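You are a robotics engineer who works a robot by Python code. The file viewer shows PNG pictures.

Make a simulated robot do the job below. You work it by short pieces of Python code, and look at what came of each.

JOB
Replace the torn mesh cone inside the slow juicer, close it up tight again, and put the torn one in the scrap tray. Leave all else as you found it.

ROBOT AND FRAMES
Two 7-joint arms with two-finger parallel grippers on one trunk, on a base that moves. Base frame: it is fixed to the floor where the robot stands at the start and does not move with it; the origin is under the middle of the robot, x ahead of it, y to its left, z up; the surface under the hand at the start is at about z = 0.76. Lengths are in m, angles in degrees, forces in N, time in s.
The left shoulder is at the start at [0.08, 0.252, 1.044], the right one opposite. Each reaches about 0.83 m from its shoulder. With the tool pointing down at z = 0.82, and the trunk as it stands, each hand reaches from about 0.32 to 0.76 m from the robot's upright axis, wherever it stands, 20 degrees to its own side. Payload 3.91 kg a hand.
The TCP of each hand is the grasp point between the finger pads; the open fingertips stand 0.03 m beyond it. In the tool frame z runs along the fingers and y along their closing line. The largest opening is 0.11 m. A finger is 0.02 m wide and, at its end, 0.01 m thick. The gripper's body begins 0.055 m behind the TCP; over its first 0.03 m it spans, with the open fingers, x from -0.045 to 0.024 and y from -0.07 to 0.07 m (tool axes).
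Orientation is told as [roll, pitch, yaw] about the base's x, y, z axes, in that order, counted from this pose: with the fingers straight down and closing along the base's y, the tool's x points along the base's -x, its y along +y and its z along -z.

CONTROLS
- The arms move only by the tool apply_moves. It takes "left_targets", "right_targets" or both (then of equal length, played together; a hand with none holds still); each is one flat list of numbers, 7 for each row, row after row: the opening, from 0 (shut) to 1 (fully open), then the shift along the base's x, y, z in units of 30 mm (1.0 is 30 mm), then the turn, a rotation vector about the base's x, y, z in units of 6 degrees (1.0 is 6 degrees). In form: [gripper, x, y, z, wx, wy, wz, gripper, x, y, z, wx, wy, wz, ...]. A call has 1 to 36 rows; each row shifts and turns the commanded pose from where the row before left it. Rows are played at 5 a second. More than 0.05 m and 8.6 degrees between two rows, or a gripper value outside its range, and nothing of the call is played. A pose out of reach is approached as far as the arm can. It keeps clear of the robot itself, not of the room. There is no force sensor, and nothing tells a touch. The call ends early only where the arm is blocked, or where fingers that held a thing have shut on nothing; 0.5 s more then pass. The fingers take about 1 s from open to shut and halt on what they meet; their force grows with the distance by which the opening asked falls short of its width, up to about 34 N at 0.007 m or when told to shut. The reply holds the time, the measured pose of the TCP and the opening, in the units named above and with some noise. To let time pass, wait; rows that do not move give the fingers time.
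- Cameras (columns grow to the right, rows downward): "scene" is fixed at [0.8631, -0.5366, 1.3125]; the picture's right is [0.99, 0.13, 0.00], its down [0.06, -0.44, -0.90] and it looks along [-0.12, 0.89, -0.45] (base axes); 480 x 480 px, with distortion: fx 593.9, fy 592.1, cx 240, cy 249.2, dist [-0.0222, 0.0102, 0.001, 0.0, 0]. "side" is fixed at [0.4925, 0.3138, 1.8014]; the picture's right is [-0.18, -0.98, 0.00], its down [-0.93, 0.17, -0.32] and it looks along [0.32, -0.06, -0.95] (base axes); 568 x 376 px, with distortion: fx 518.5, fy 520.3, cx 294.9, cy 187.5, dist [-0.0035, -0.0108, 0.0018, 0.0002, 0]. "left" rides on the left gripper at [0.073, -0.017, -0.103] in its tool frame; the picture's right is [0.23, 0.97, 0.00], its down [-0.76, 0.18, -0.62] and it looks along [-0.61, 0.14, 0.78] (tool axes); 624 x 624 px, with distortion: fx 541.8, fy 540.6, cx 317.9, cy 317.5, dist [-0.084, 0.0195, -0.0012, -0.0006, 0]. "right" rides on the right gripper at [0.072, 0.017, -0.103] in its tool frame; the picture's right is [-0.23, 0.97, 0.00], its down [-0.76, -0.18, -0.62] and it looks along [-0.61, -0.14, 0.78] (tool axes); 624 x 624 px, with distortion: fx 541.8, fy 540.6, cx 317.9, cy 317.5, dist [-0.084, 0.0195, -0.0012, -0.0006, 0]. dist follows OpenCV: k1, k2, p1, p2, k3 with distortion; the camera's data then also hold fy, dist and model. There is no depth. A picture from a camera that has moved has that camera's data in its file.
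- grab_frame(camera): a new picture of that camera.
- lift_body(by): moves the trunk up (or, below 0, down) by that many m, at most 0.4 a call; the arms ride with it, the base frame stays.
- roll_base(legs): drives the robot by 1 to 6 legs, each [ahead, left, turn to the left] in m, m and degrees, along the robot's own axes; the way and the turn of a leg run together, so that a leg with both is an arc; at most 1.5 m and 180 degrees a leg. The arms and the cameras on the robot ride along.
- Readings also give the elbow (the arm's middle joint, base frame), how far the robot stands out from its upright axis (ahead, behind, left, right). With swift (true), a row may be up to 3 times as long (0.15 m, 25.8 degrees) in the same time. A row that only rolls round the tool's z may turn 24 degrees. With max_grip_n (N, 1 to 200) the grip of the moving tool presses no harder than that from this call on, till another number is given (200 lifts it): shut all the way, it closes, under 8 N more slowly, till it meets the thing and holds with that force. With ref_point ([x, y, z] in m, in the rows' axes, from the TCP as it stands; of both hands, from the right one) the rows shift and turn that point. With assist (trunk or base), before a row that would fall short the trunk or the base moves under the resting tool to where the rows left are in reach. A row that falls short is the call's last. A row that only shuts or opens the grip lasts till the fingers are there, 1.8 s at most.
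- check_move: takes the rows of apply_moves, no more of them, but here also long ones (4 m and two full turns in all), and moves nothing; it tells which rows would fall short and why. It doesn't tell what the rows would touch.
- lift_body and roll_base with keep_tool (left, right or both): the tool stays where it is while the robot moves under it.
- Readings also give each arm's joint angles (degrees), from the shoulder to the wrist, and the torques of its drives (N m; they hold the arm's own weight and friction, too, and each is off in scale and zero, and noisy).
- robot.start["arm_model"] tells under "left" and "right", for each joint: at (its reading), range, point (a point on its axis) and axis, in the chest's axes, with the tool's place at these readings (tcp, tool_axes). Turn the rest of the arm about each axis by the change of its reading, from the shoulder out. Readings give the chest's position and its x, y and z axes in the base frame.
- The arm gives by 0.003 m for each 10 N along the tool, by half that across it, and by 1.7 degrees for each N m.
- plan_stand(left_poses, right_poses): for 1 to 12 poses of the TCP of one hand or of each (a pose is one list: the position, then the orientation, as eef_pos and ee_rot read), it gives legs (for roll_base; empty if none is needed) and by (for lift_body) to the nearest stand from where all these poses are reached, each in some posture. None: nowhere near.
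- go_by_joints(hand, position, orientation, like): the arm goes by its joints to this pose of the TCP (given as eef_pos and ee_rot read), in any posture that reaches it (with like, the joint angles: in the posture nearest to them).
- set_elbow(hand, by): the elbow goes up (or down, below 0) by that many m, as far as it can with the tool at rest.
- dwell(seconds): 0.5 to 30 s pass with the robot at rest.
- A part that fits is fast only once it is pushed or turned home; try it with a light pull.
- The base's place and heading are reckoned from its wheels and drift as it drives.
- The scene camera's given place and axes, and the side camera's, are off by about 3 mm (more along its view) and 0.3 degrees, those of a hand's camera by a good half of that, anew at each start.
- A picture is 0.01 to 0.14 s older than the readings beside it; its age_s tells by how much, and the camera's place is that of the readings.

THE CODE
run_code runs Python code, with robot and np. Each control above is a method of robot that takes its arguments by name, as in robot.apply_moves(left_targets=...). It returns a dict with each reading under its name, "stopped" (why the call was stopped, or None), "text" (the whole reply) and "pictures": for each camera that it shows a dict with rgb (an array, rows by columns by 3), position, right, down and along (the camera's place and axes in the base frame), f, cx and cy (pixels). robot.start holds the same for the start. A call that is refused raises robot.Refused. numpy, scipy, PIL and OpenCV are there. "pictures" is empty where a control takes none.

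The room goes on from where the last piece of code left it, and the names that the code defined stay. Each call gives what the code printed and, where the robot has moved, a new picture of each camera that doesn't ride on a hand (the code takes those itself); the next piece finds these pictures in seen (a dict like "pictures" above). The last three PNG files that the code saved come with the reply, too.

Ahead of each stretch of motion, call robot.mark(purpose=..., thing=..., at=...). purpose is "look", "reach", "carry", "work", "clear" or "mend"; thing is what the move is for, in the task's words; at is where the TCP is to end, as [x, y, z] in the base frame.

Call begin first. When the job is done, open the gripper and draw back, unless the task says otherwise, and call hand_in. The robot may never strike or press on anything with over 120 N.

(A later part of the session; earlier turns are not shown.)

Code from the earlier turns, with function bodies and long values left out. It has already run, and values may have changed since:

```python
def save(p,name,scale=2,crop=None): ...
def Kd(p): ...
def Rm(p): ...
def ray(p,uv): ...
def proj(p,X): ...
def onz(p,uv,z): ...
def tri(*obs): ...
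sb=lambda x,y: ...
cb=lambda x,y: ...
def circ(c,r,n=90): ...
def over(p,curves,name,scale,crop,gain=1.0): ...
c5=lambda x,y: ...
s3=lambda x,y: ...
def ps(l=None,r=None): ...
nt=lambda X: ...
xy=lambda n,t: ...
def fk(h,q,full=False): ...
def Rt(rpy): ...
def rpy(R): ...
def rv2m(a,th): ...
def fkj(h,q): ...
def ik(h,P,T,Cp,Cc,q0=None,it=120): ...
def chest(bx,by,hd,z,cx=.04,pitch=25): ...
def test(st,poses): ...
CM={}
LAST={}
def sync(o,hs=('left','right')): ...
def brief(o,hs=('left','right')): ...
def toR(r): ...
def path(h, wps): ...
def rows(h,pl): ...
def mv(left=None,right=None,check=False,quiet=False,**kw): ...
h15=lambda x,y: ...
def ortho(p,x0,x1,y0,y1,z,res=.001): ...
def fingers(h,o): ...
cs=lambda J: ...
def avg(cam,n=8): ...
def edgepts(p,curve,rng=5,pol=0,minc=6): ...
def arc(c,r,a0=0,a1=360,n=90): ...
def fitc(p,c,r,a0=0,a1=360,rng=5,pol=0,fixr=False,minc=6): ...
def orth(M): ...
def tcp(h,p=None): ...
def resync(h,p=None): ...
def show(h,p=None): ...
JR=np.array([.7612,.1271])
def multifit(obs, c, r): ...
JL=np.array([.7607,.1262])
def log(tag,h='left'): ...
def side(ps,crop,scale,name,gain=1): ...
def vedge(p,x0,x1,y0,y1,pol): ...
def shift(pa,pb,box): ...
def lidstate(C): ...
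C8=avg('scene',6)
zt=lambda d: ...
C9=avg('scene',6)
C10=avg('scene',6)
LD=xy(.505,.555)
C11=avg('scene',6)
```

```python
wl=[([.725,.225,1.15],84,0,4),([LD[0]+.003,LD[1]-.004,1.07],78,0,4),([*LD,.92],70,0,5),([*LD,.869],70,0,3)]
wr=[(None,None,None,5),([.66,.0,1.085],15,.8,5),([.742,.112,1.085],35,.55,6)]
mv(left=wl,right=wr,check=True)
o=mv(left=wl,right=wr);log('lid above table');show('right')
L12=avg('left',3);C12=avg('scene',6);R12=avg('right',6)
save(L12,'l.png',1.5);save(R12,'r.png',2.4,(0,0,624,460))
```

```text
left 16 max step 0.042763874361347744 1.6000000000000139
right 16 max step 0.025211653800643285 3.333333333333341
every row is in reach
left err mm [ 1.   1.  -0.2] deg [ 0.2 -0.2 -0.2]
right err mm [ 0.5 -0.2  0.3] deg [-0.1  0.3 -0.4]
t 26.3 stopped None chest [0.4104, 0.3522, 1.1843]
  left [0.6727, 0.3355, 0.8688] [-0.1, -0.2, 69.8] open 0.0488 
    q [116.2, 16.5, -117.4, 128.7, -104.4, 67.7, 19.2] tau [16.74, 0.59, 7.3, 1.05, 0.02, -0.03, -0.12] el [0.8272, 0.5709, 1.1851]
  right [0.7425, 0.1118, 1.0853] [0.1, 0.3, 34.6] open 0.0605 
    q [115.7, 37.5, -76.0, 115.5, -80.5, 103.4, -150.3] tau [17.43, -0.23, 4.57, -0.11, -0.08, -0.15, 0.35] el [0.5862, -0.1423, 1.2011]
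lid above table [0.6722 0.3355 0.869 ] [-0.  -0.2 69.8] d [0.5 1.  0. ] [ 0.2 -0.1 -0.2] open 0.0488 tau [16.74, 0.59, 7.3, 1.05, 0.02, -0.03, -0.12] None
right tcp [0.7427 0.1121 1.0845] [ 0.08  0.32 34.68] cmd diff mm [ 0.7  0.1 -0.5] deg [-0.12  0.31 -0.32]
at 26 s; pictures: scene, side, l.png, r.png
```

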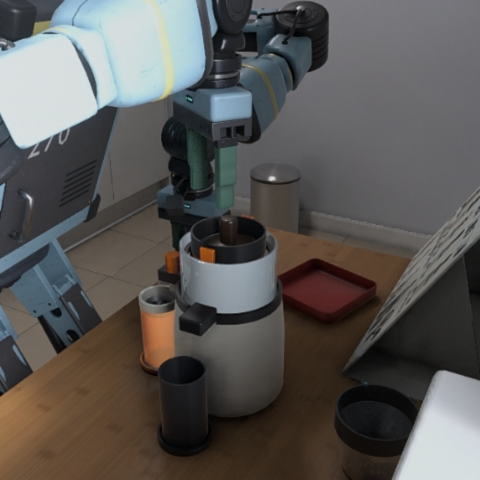

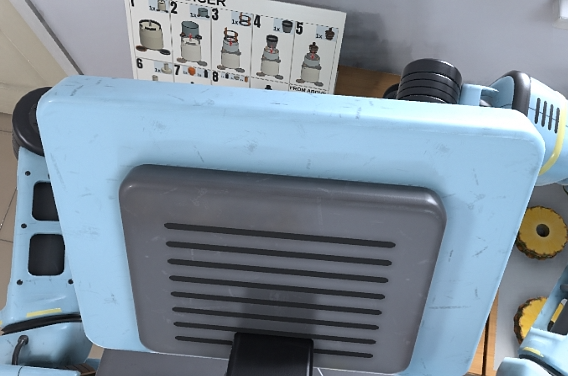

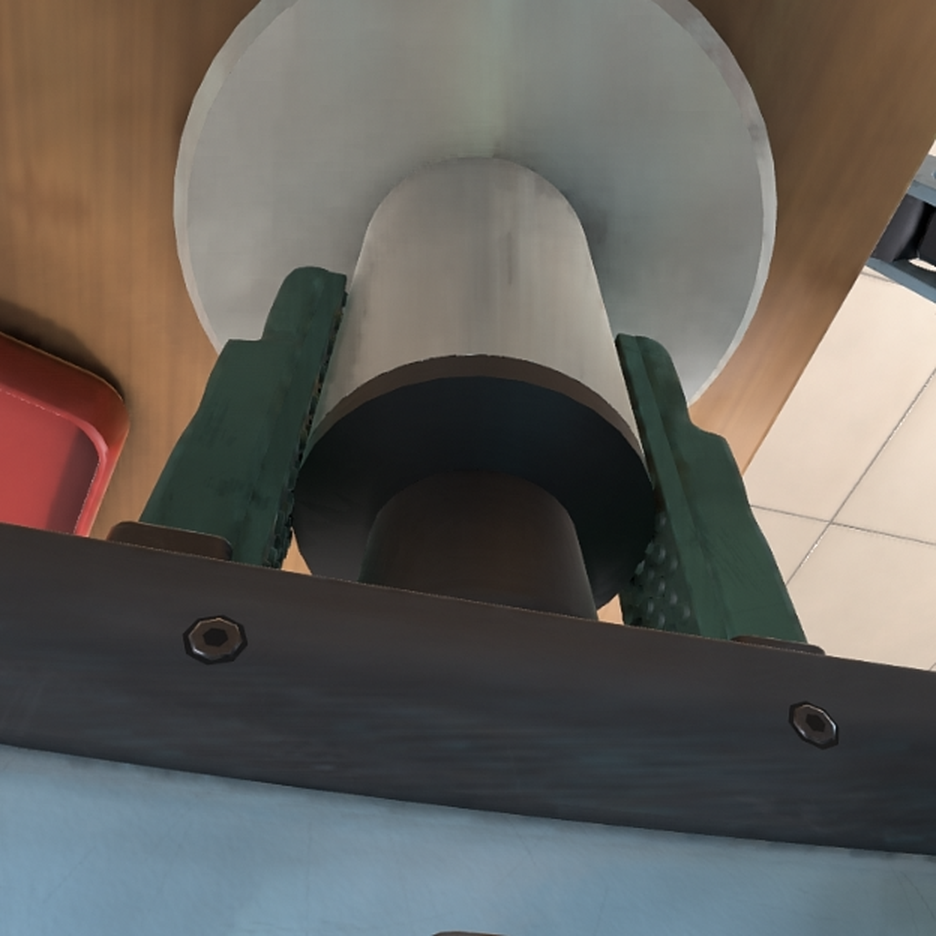

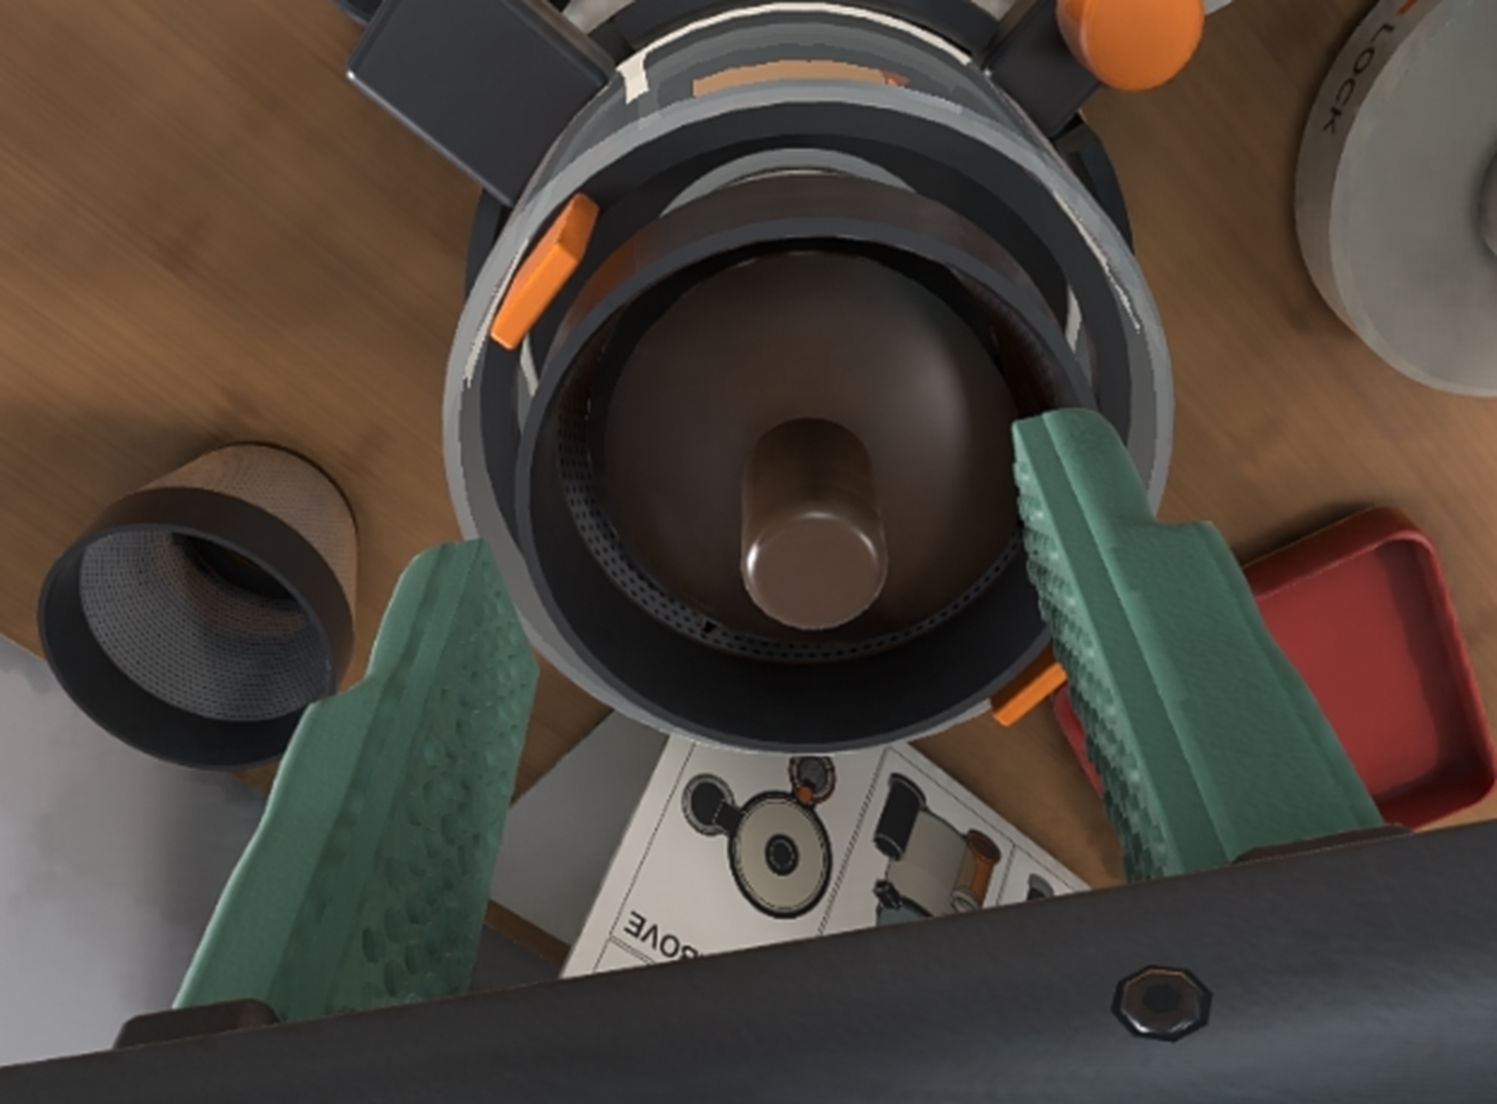

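```python
o=mv(left=[([*LD,.8605],70,0,2)],quiet=True);log('lid down')
def rob(C): 
    p=dict(C);p['position']=C['position']+np.array([0.0005,-.003,0]);return p
C12r=rob(C12);C11r=rob(C11)
h24=lambda x,y:(x/2.4-.5,y/2.4-.5)
c6=lambda x,y:(130+x/6-.5,120+y/6-.5)
print('pin top',tri((R12,h24(815,571)),(C11r,c6(591,594))))
print('tab1',tri((R12,h24(533,297)),(C11r,c6(466,768))))
print('ring',fitc(R12,[*JR,1.005],.046,-40,110,pol=1,rng=8))
print('ring in',fitc(R12,[*JR,1.005],.044,0,360,pol=1,rng=8,minc=3))
print('bowl',fitc(R12,[*JR,.985],.0625,-90,0,pol=0,rng=8,minc=3))
cs3=lambda J:[circ([*J,1.005],.047),circ([*J,.985],.0625),circ([*J,1.021],.011),circ([*J,.990],.011),circ([*J,.983],.037)]
over(R12,cs3(JR),'r.png',2.4,(0,0,624,460),1.5);over(C11r,cs3(JR),'c.png',9,(170,200,290,300),1.4)
```

```text
lid down [0.6718 0.3364 0.8603] [-0.1 -0.3 69.7] d [ 0.2  1.9 -0.2] [ 0.2 -0.2 -0.3] open 0.0488 tau [16.04, 0.32, 7.2, 0.3, -0.13, -0.05, -0.1] None
pin top (array([0.7616, 0.1274, 1.0191]), [array([0. , 1.4]), array([-0.3,  0.2])])
tab1 (array([0.7438, 0.0768, 1.0026]), [array([0.1, 2.6]), array([-0.7,  0.3])])
ring (array([0.7602, 0.1267, 1.005 ]), np.float64(0.0462), 73, np.float64(0.1))
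ring in (array([0.7615, 0.1274, 1.005 ]), np.float64(0.0449), 78, np.float64(0.16))
bowl (array([0.7611, 0.1274, 0.985 ]), np.float64(0.0617), 84, np.float64(0.1))
at 27 s; pictures: scene, side, r.png, c.png
```

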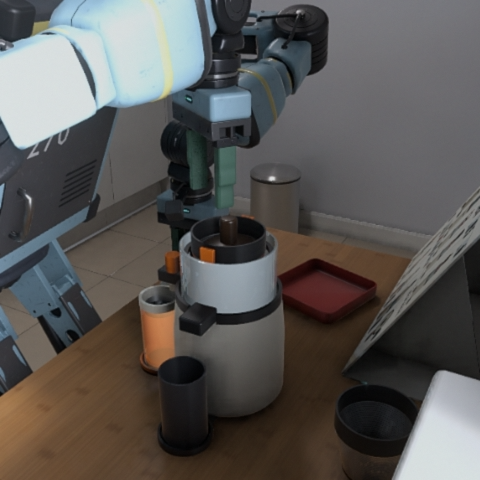

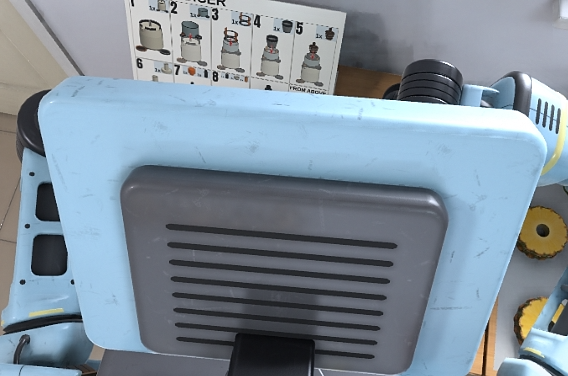

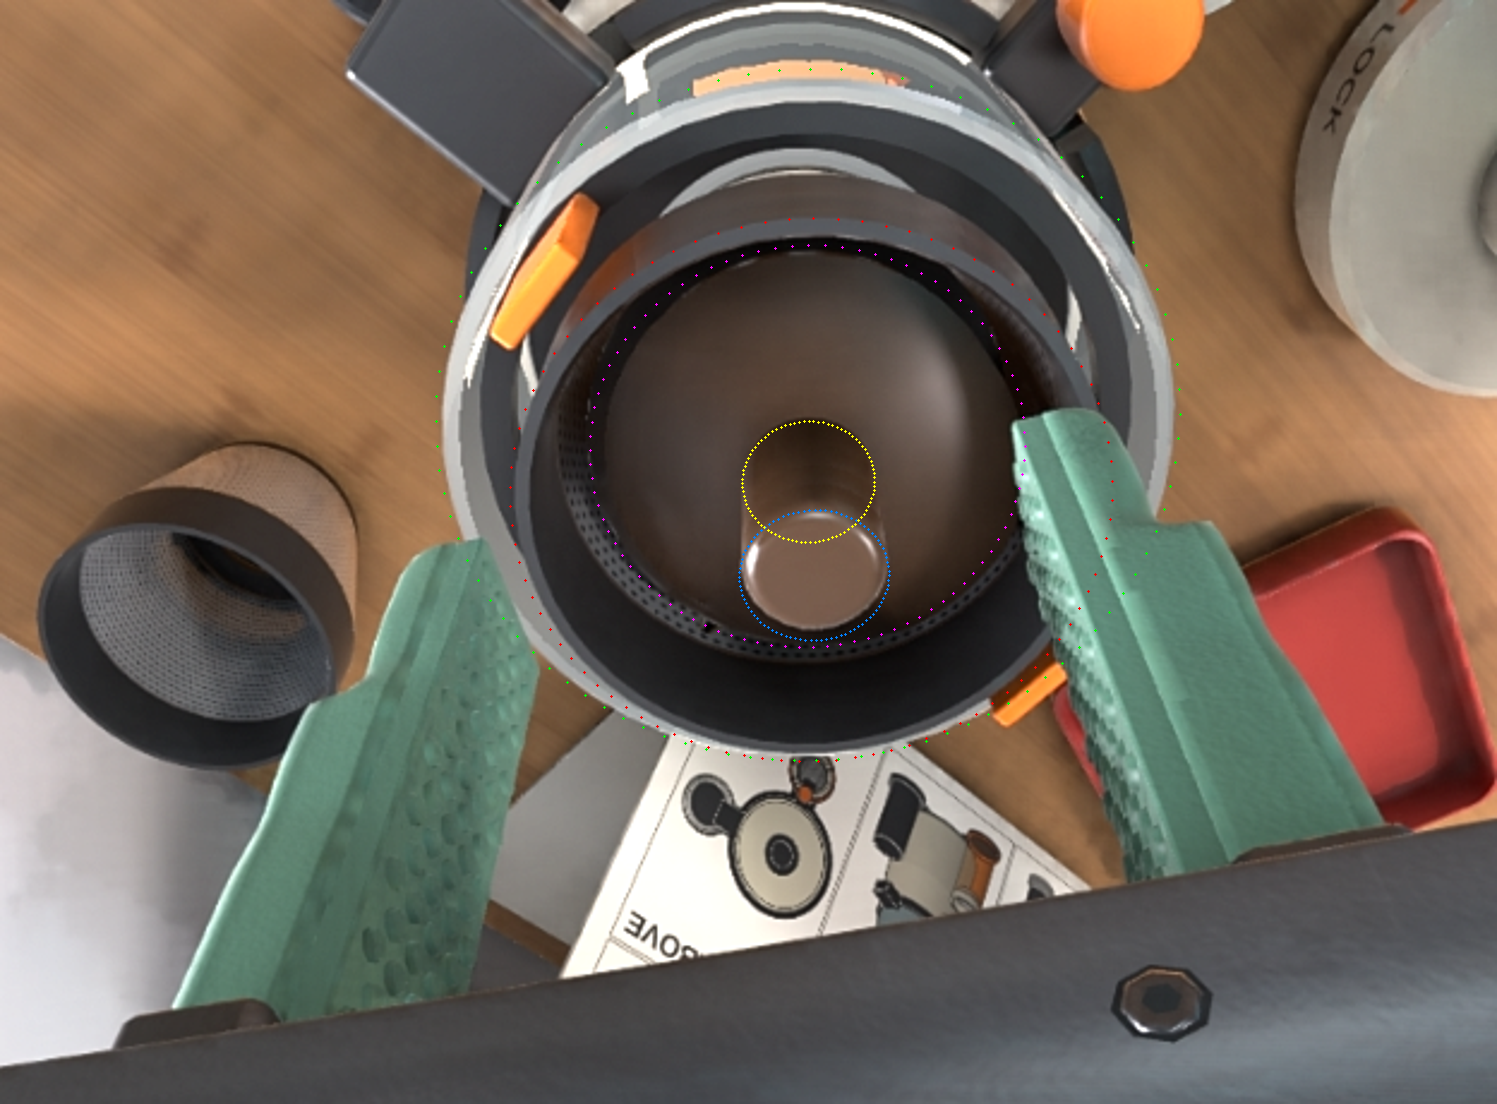

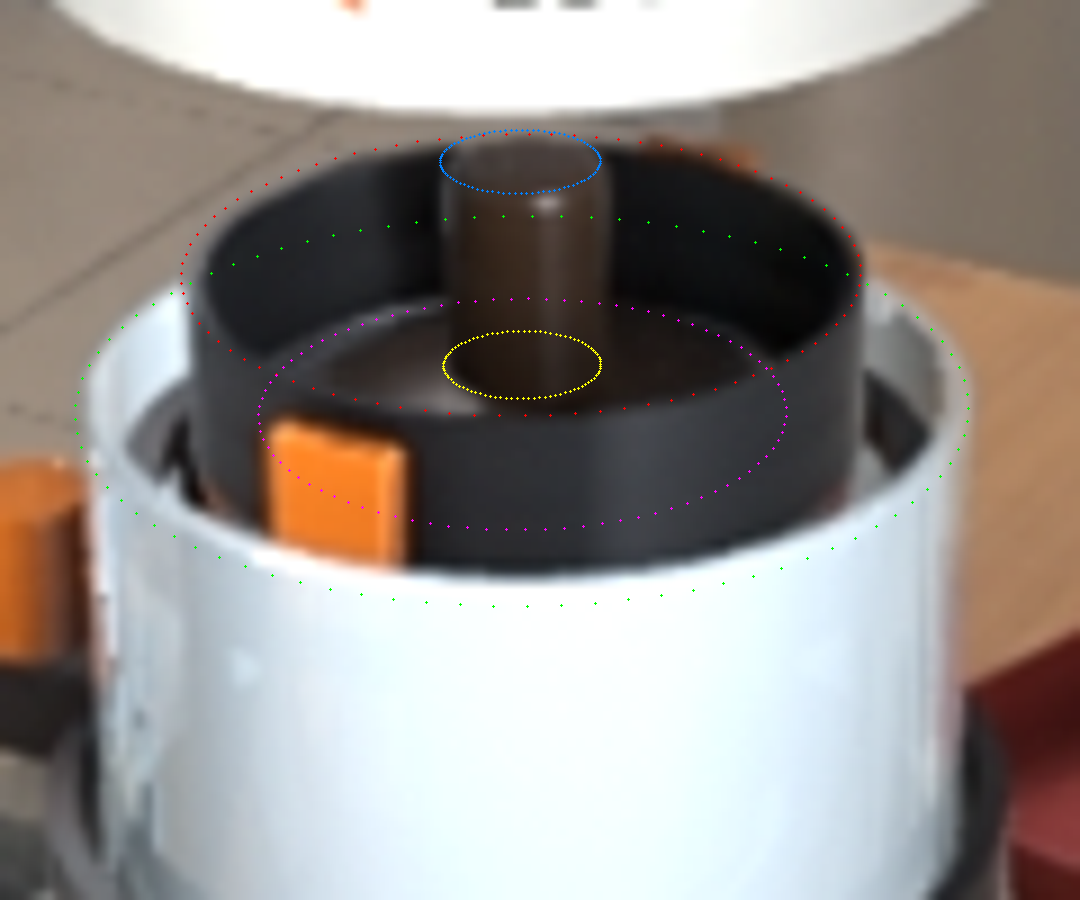

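```python
o=mv(left=[([*LD,.858],70,0,1)],quiet=True);log('lid down')
L13=avg('left',3)
```

```text
lid down [0.6717 0.3354 0.859 ] [-0.  -0.2 69.8] d [0.  0.9 1. ] [ 0.2 -0.1 -0.2] open 0.0488 tau [16.06, -0.14, 6.43, 0.64, 0.07, 0.15, -0.26] None
at 27 s; pictures: scene, side
```

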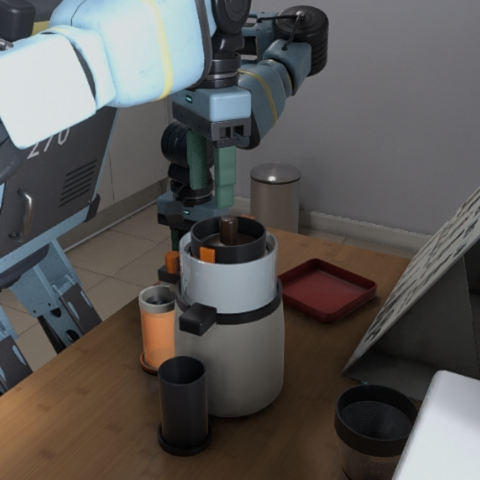

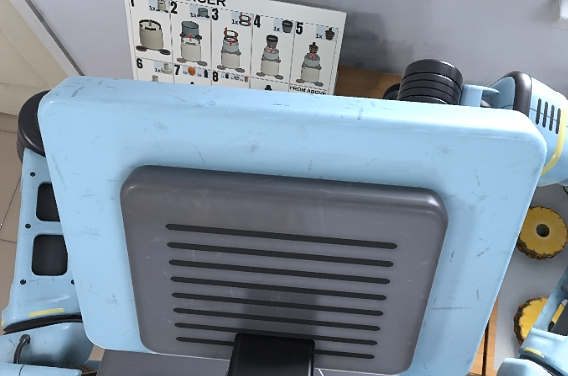

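```python
LIDPOSE=CM['left']
robot.mark(purpose='clear',thing='slow juicer lid',at=[*LD,.96])
o=mv(left=[(None,None,.72,1)],quiet=True)
L14=avg('left',3)
JA=np.array([.7613,.1273])
robot.mark(purpose='reach',thing='auger inside the slow juicer',at=[*JA,1.0235])
wl=[([*LD,.96],70,.72,3),([.685,.345,1.08],70,1,4)]
wr=[([*JA,1.062],35,.42,3),([*JA,1.0235],35,.4,4)]
o=mv(left=wl,right=wr);show('right');show('left')
R14=avg('right',6);C14=avg('scene',6);L15=avg('left',4)
over(R14,[circ([*JA,1.004],.047),circ([*JA,1.020],.011),circ([*JA,.990],.011)],'r.png',2.4,(0,0,624,460),1.3);save(L15,'l.png',1.5)
```

```text
left err mm [-0.8  1.1  0.1] deg [-0.1 -0.3 -0.1]
right err mm [-0.3 -0.1 -1.1] deg [-0.   0.2  0.1]
t 30.2 stopped None chest [0.4107, 0.3516, 1.1851]
  left [0.6842, 0.3461, 1.0801] [-0.3, 0.0, 69.9] open 0.1101 
    q [137.4, 25.9, -93.8, 130.7, -68.5, 81.3, 7.3] tau [14.03, 0.13, 6.08, -3.93, -0.15, -0.03, -0.08] el [0.8019, 0.6306, 1.3075]
  right [0.761, 0.1272, 1.0224] [0.1, 0.2, 35.1] open 0.0436 
    q [109.7, 34.6, -80.3, 113.4, -88.8, 98.4, -151.4] tau [18.87, 0.26, 4.82, 0.71, 0.05, 0.01, 0.33] el [0.6016, -0.133, 1.1687]
right tcp [0.7617 0.1262 1.0224] [ 0.06  0.11 35.2 ] cmd diff mm [ 0.4 -1.1 -1.1] deg [-0.01  0.12  0.2 ]
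left tcp [0.6849 0.3451 1.0804] [-0.29  0.01 69.75] cmd diff mm [-0.1  0.1  0.4] deg [-0.11 -0.27 -0.25]
at 30 s; pictures: scene, side, r.png, l.png
```

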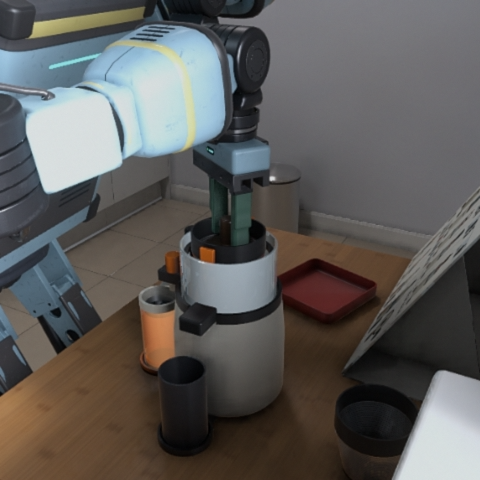

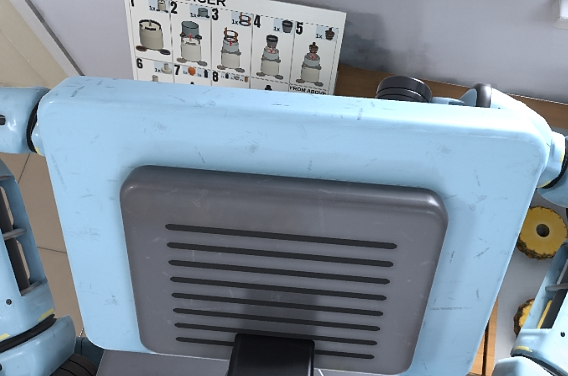

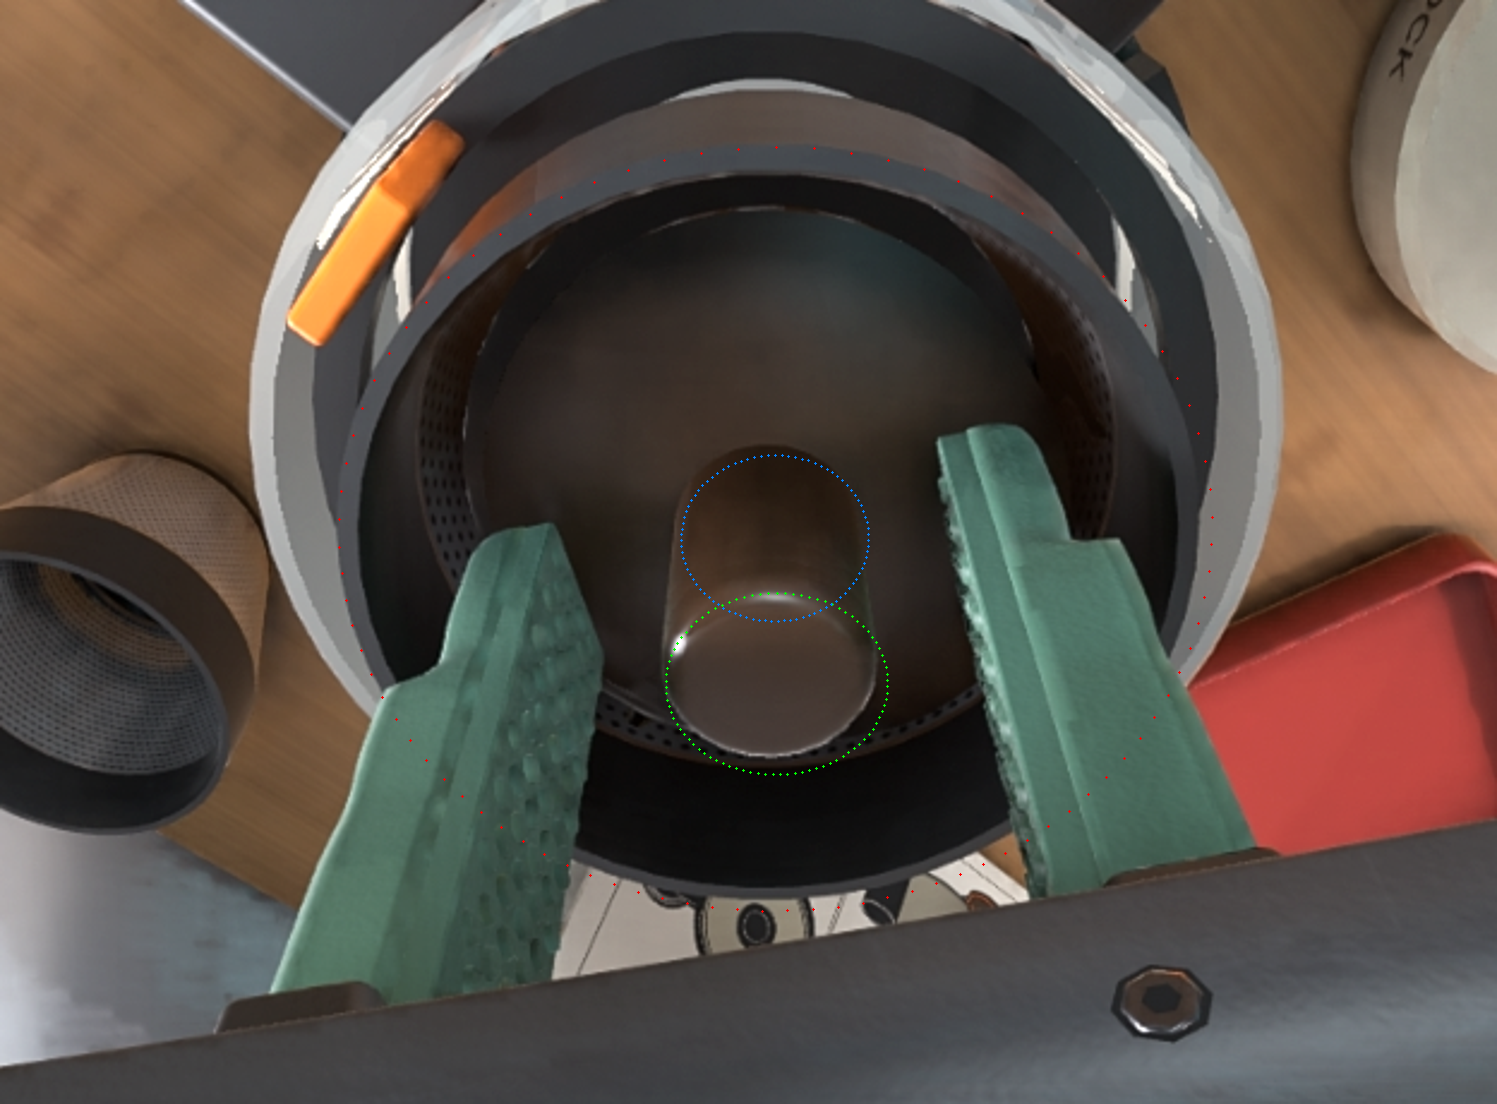

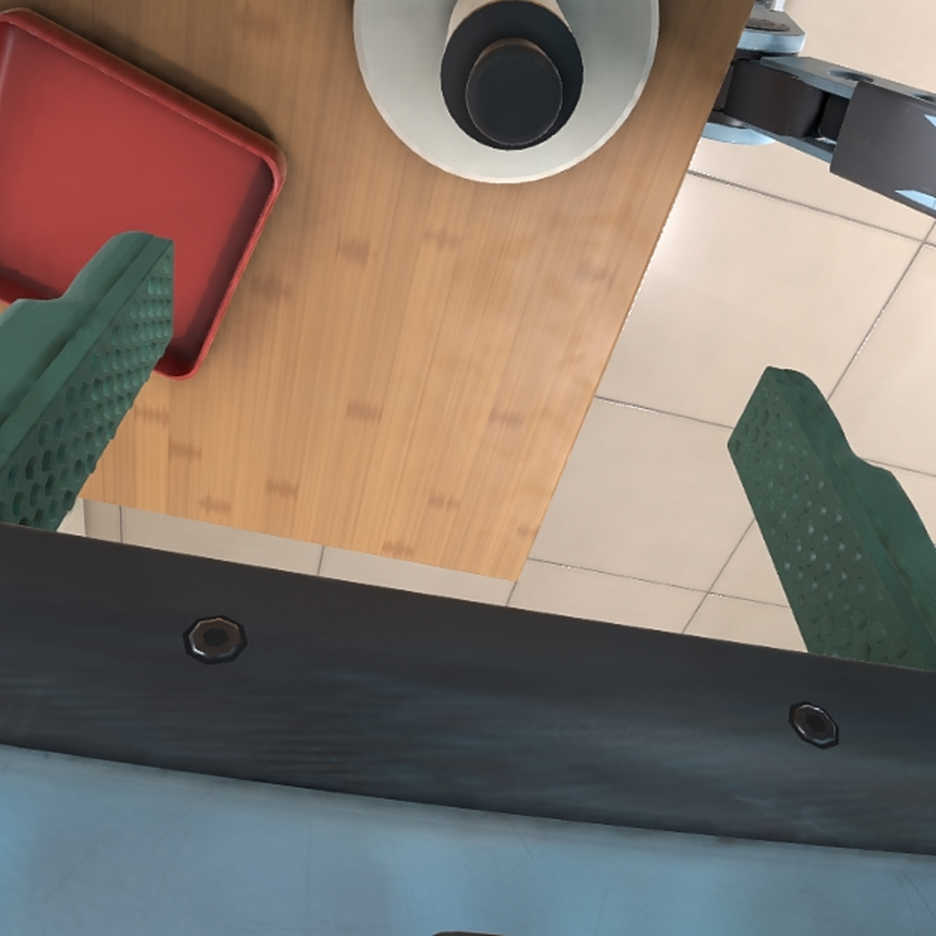

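```python
AD=xy(.56,.22);print(AD)
o=mv(right=[(None,None,0,1)],quiet=True);log('auger grip','right')
AUG0=tcp('right');R15=avg('right',6);C15=avg('scene',6)
robot.mark(purpose='carry',thing='auger inside the slow juicer',at=[*AD,.862])
o=mv(right=[([*JA,1.04],35,0,2)],quiet=True);log('auger up','right')
R16=avg('right',3);C16=avg('scene',4)
print(shift(C15,C16,(188,244,270,270)))
if CM['right'][0][2]-tcp('right')[0][2]<.0025 and abs(shift(C15,C16,(188,244,270,270))[1])<1:
    o=mv(right=[([*JA,1.08],35,0,3),([*JA,1.135],35,0,3)],quiet=True);log('auger out','right')
R17=avg('right',4);C17=avg('scene',6)
side([C15,C16,C17],(165,110,295,330),4.5,'c.png',1.5);side([R15,R17],(0,0,624,440),1.4,'r.png',1.4)
```

```text
[0.6017 0.0023]
auger grip [0.7615 0.1265 1.0227] [ 0.1  0.1 35.2] d [ 0.2 -0.8 -0.8] [0.  0.1 0.2] open 0.0213 tau [18.07, 0.2, 4.65, 0.39, -0.18, 0.1, 0.31] None
auger up [0.761  0.1268 1.04  ] [ 0.1  0.1 35.1] d [-0.3 -0.5  0. ] [0.  0.2 0.1] open 0.0213 tau [19.44, 0.2, 5.2, 0.32, 0.0, -0.01, 0.31] None
[0.01 0.01]
auger out [0.76   0.1266 1.1364] [ 0.2  0.1 35.1] d [-1.3 -0.7  1.4] [0.2 0.2 0.1] open 0.0213 tau [18.93, -0.32, 4.89, -0.5, -0.07, -0.03, 0.36] None
at 33 s; pictures: scene, side, c.png, r.png
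```

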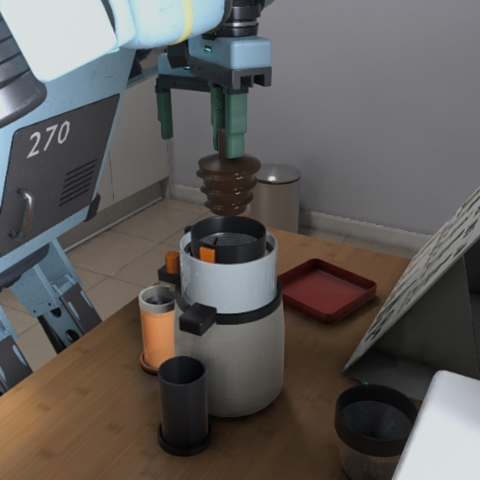

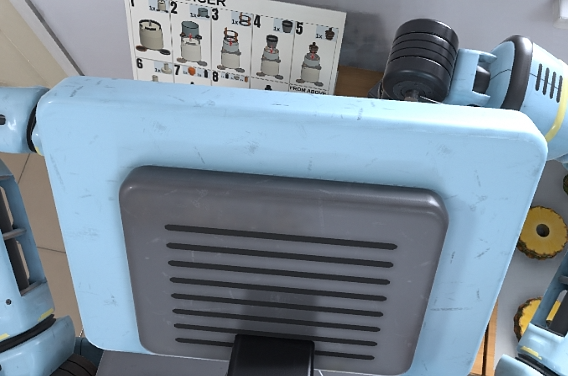

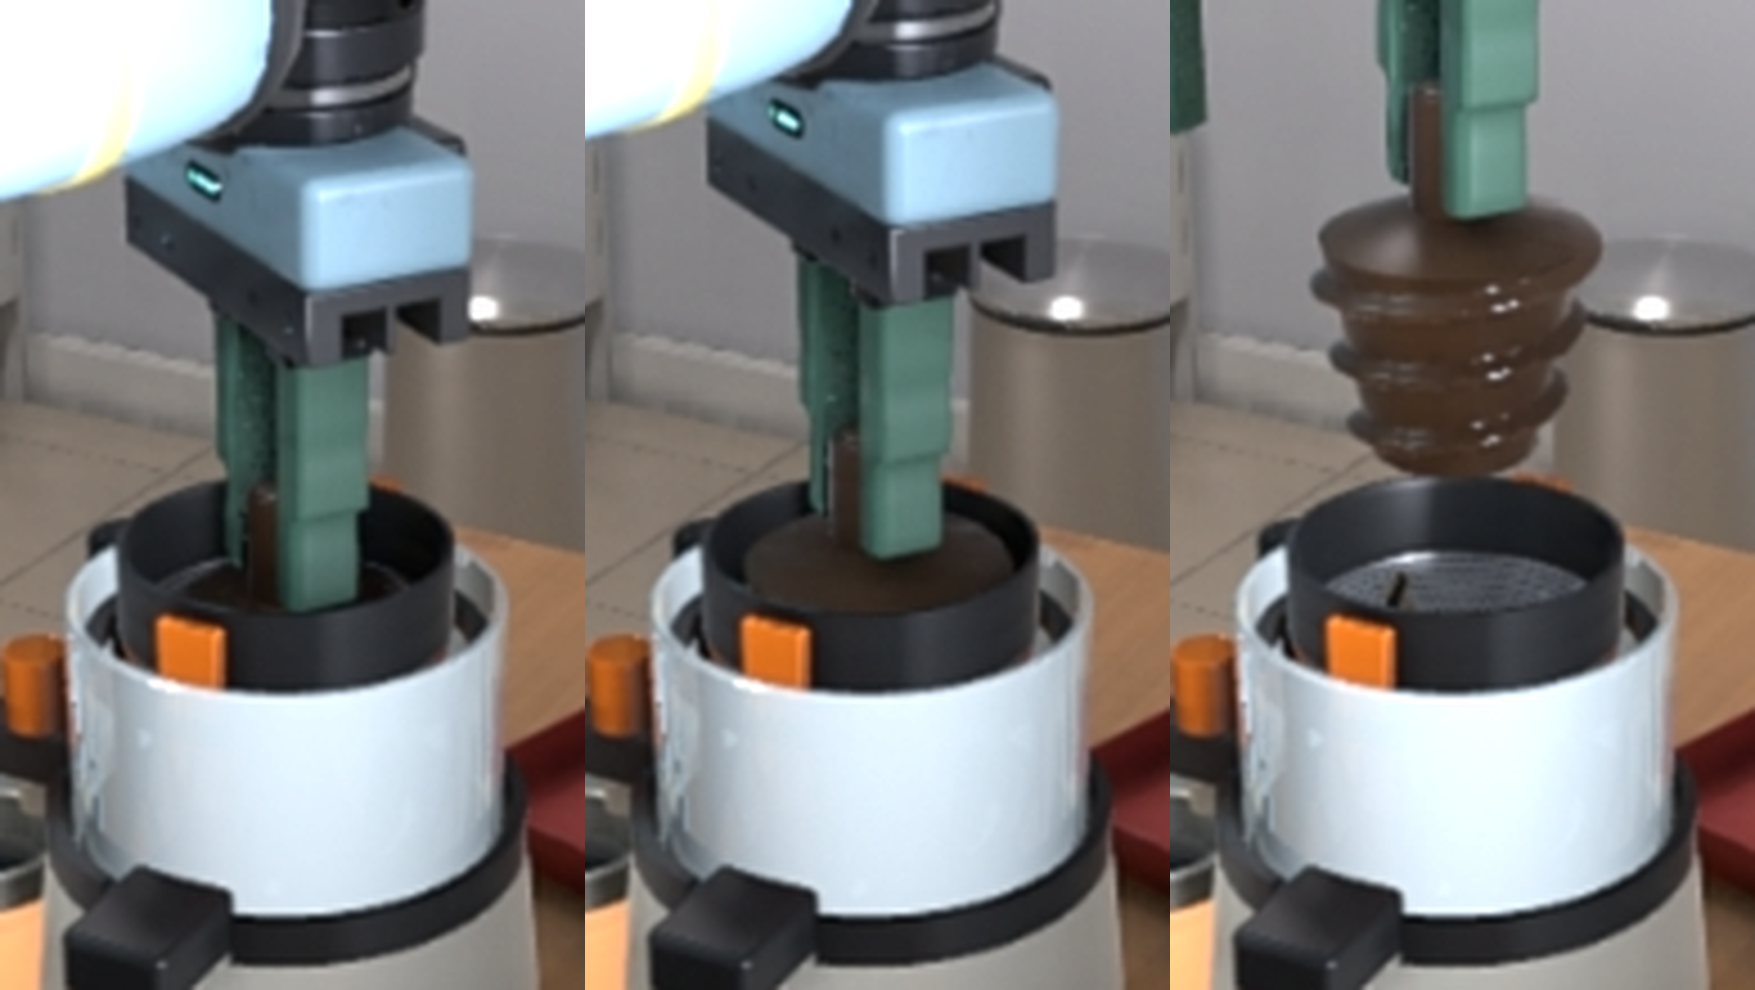

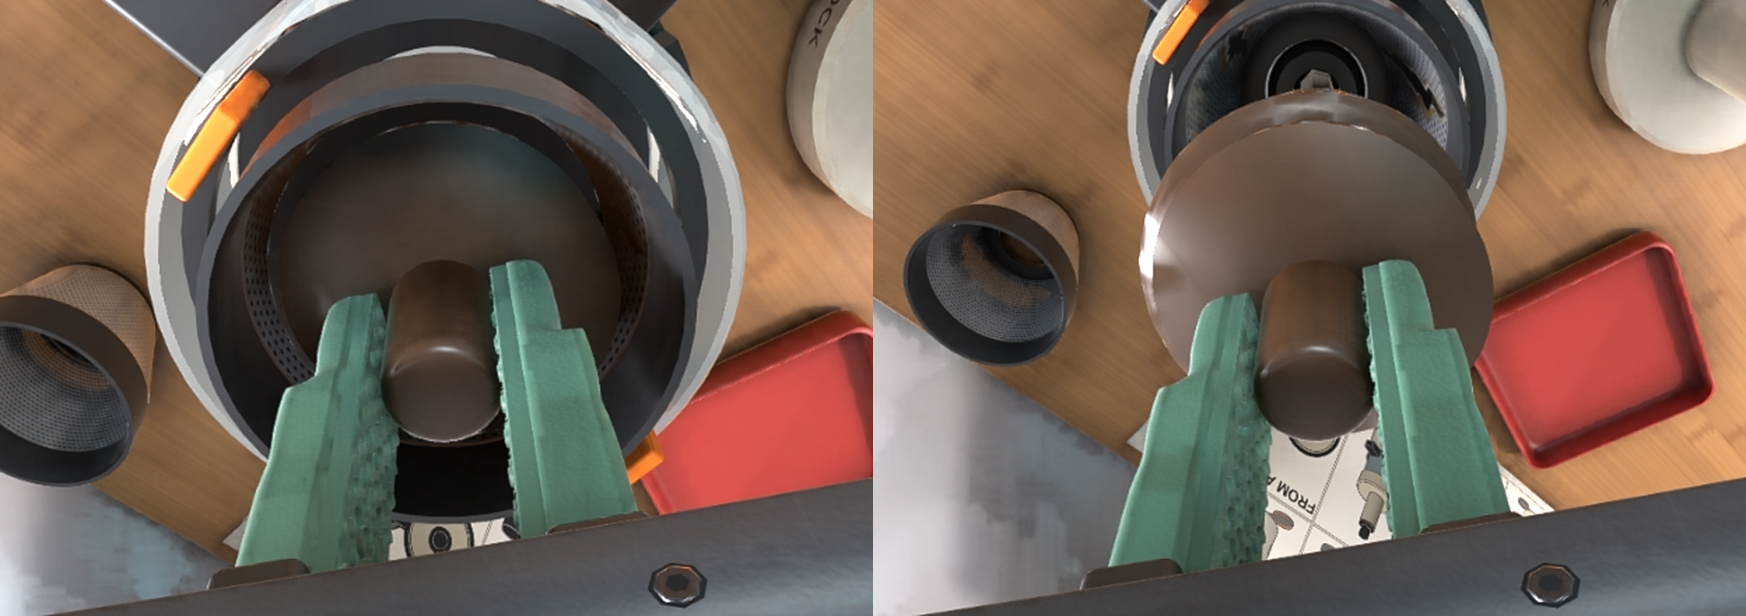

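```python
def rob(C): 
    p=dict(C);p['position']=C['position']+np.array([0.,-.003,0.0005]);return p
P,R=tcp('right',R17)
over(rob(C17),[circ([P[0],P[1],P[2]-.099],.021),circ([P[0],P[1],P[2]-.04],.037),circ([*JA,1.004],.047)],'c.png',9,(175,120,285,270),1.6)
save(np.clip(R17['rgb']*2.2,0,255).astype(np.uint8),'r.png',6,(190,0,450,140))
def CH(): return np.array(LAST['chest position']),np.array(LAST['chest axes']).T
test(CH(),[('right','ad',[*AD,.86],0),('right','ad',[*xy(.60,.21),.86],0),('right','spare',[.948,-.002,.855],-10),('left','cone',[*JA,1.02],70),('left','tray',[.888,.395,.86],70)])
wr=[([.68,.06,1.135],22,0,4),([AD[0]+.004,AD[1]+.003,1.05],5,0,4),([*AD,.92],-5,0,4),([*AD,.868],-5,0,3)]
wl=[(None,None,None,6),([.73,.23,1.09],70,1,4),([.759,.122,1.08],70,1,5)]
mv(left=wl,right=wr,check=True)
```

```text
right ad [  89.   71.  -93.  137. -114.   79. -126.] err 0.0000 mg 7 [ 0.4  -0.22  1.12]
   right ad [  92.   69.  -93.  130. -110.   78. -132.] err 0.0000 mg 14 [ 0.41 -0.22  1.13]
   right spare [ 102.   18.  -96.   47.  -91.   77. -155.] err 0.0000 mg 17 [ 0.65 -0.05  1.12]
   left cone [124.  -8. -97.  78. -77.  84. -10.] err 0.0000 mg 15 [0.78 0.43 1.24]
   left tray [ 103.   36. -100.  100. -100.   76.  -29.] err 0.0000 mg 39 [0.81 0.68 1.13]
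left 15 max step 0.04097489544742411 1.4610129885943362e-14
right 15 max step 0.036515799390356866 4.250000000000008
every row is in reach
at 33 s; pictures: scene, side, c.png, r.png
```

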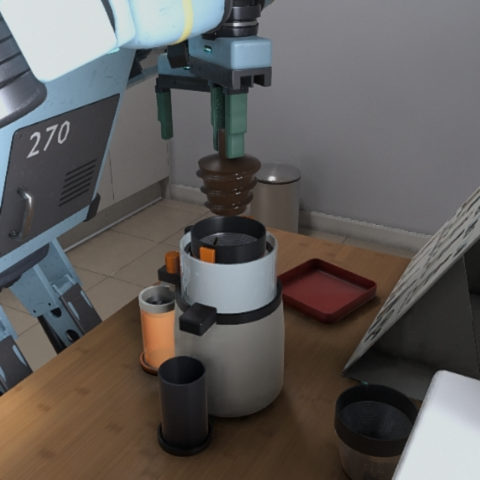

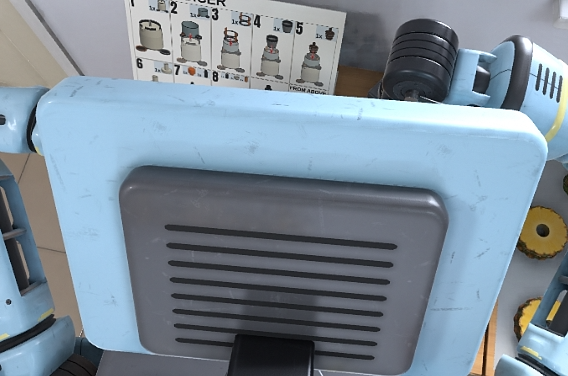

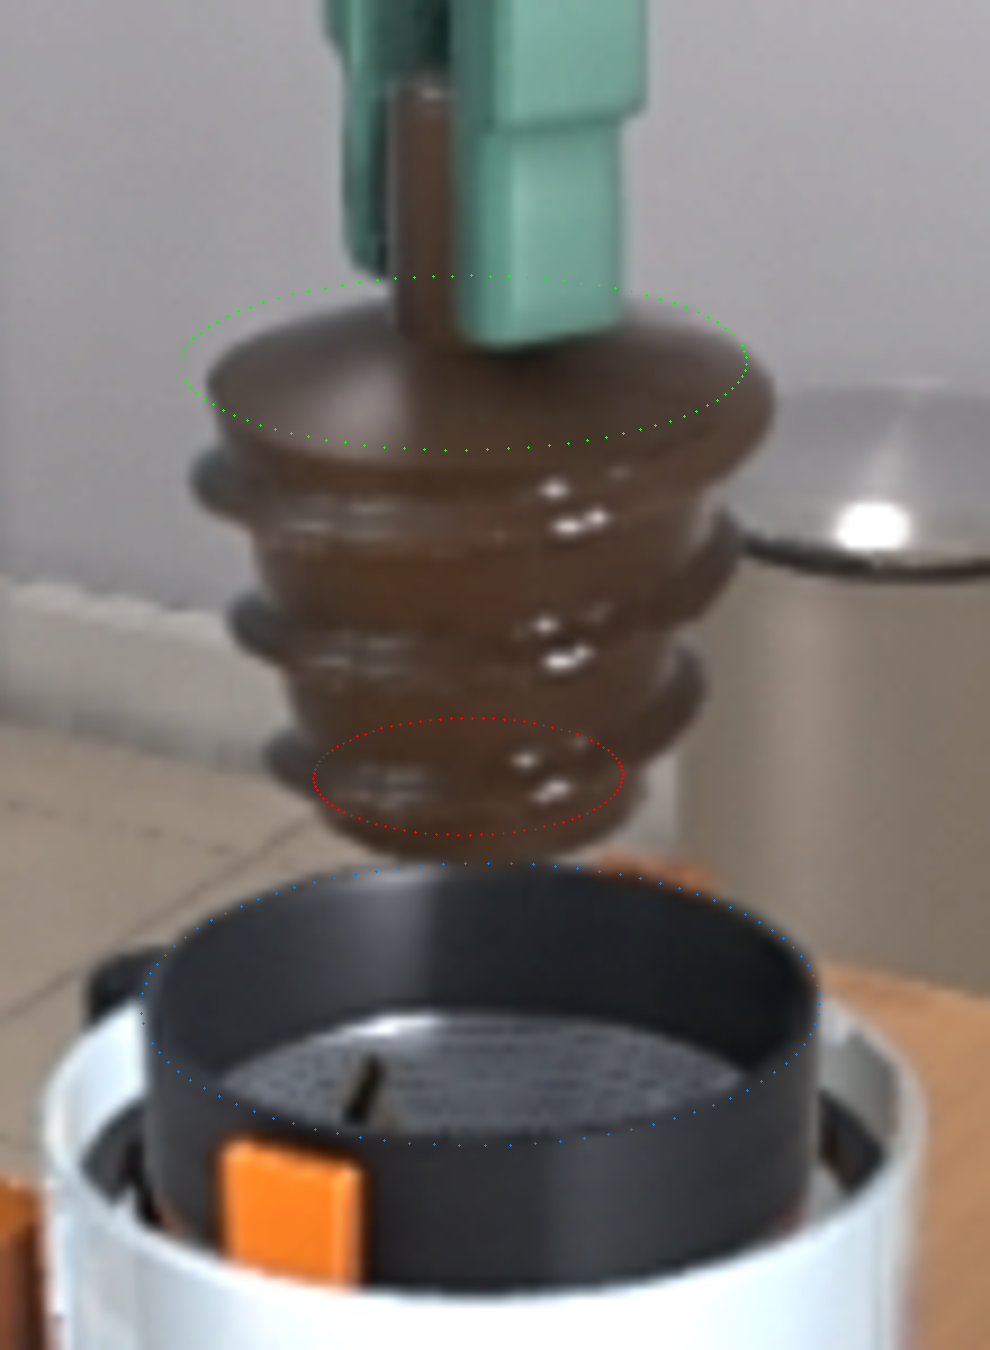

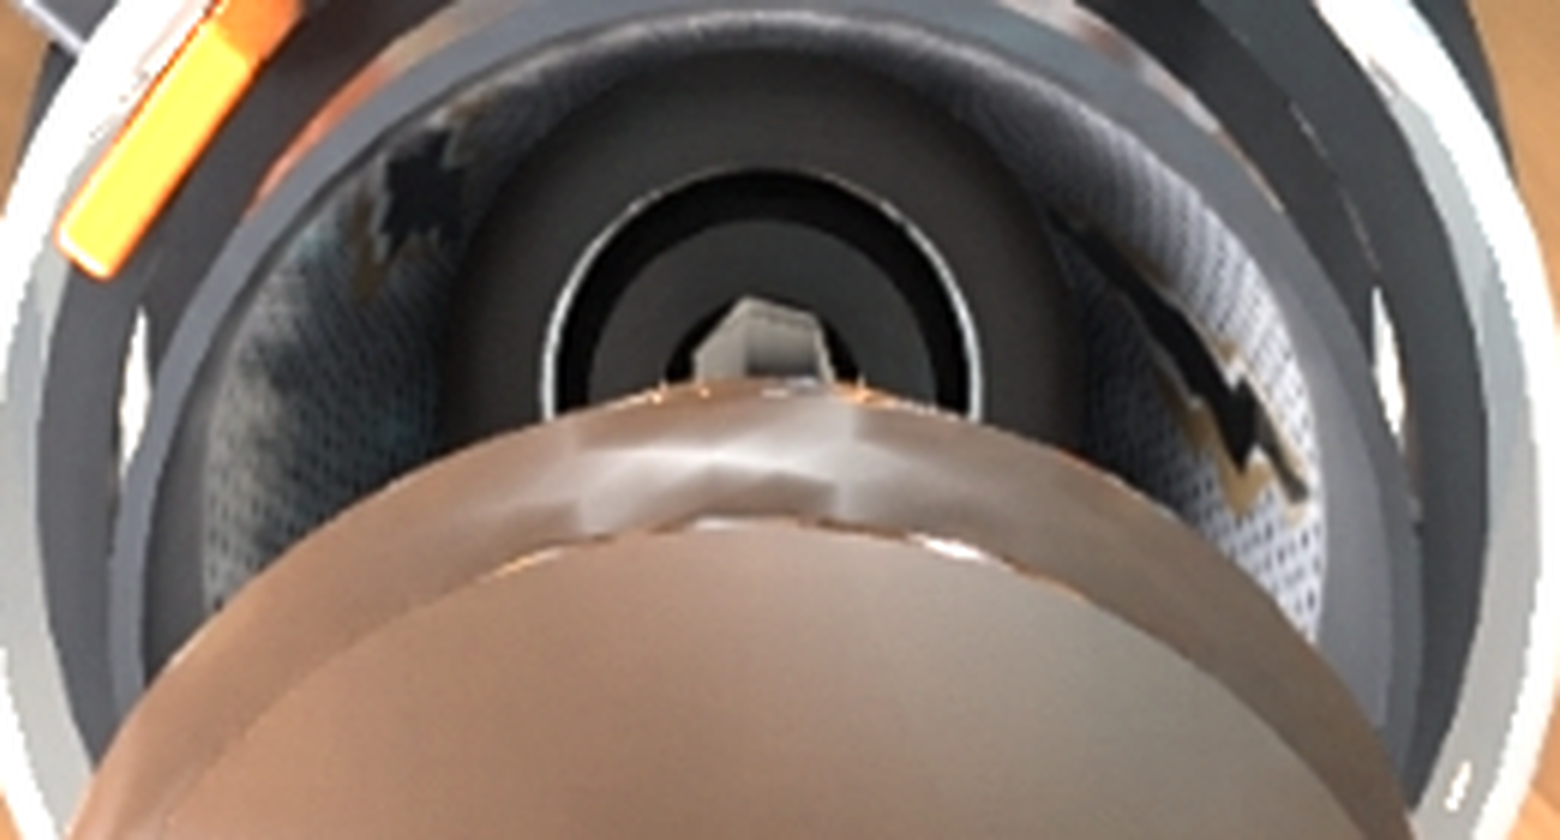

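```python
AD=xy(.575,.215);print(AD)
robot.mark(purpose='carry',thing='auger inside the slow juicer',at=[*AD,.862])
wr=[([.68,.06,1.135],26,0,4),([AD[0]+.004,AD[1]+.003,1.05],14,0,4),([*AD,.92],5,0,4),([*AD,.869],5,0,3)]
o=mv(left=wl,right=wr);show('right');show('left')
L18=avg('left',6);R18=avg('right',3);C18=avg('scene',4)
o=mv(right=[([*AD,.8615],5,0,2)],quiet=True);log('auger down','right')
R19=avg('right',3);C19=avg('scene',4)
over(L18,[circ([*JL,1.004],.047),circ([*JL,.986],.0617)],'l.png',2.4,(0,0,624,460),1.3)
side([C18,C19],(20,300,200,480),4.5,'c.png',1.5);side([R18,R19],(0,0,624,440),1.4,'r.png',1.2)
```

```text
[ 0.6138 -0.0078]
left err mm [ 0.3  1.7 -0.9] deg [ 0.1  0.1 -0.2]
right err mm [ 0.5 -0.3  0.2] deg [-0.   0.2  0.3]
t 36.8 stopped None chest [0.411, 0.3508, 1.1836]
  left [0.7593, 0.1237, 1.0791] [0.1, -0.1, 69.8] open 0.1101 
    q [131.1, -8.8, -95.7, 75.1, -70.1, 86.9, -12.6] tau [18.67, 4.15, 7.36, -3.27, -0.16, -0.05, -0.1] el [0.7721, 0.4336, 1.28]
  right [0.6143, -0.0081, 0.8692] [0.0, 0.2, 5.3] open 0.0211 
    q [93.4, 70.8, -94.7, 135.3, -110.8, 78.9, -133.5] tau [11.12, 2.61, 3.84, 2.24, 0.04, -0.17, 0.26] el [0.4071, -0.2262, 1.1292]
right tcp [ 0.6146 -0.0077  0.8679] [0.1  0.11 5.17] cmd diff mm [ 0.8  0.  -1.1] deg [0.09 0.12 0.17]
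left tcp [0.7595 0.1233 1.0792] [-0.07 -0.25 69.74] cmd diff mm [ 0.5  1.3 -0.8] deg [ 0.22 -0.15 -0.26]
auger down [ 0.6143 -0.0072  0.8617] [-0.   0.2  5.3] d [0.5 0.5 0.2] [-0.   0.1  0.3] open 0.0211 tau [10.87, 2.08, 3.33, 2.42, -0.03, 0.18, 0.36] None
at 37 s; pictures: scene, side, l.png, c.png, r.png
```

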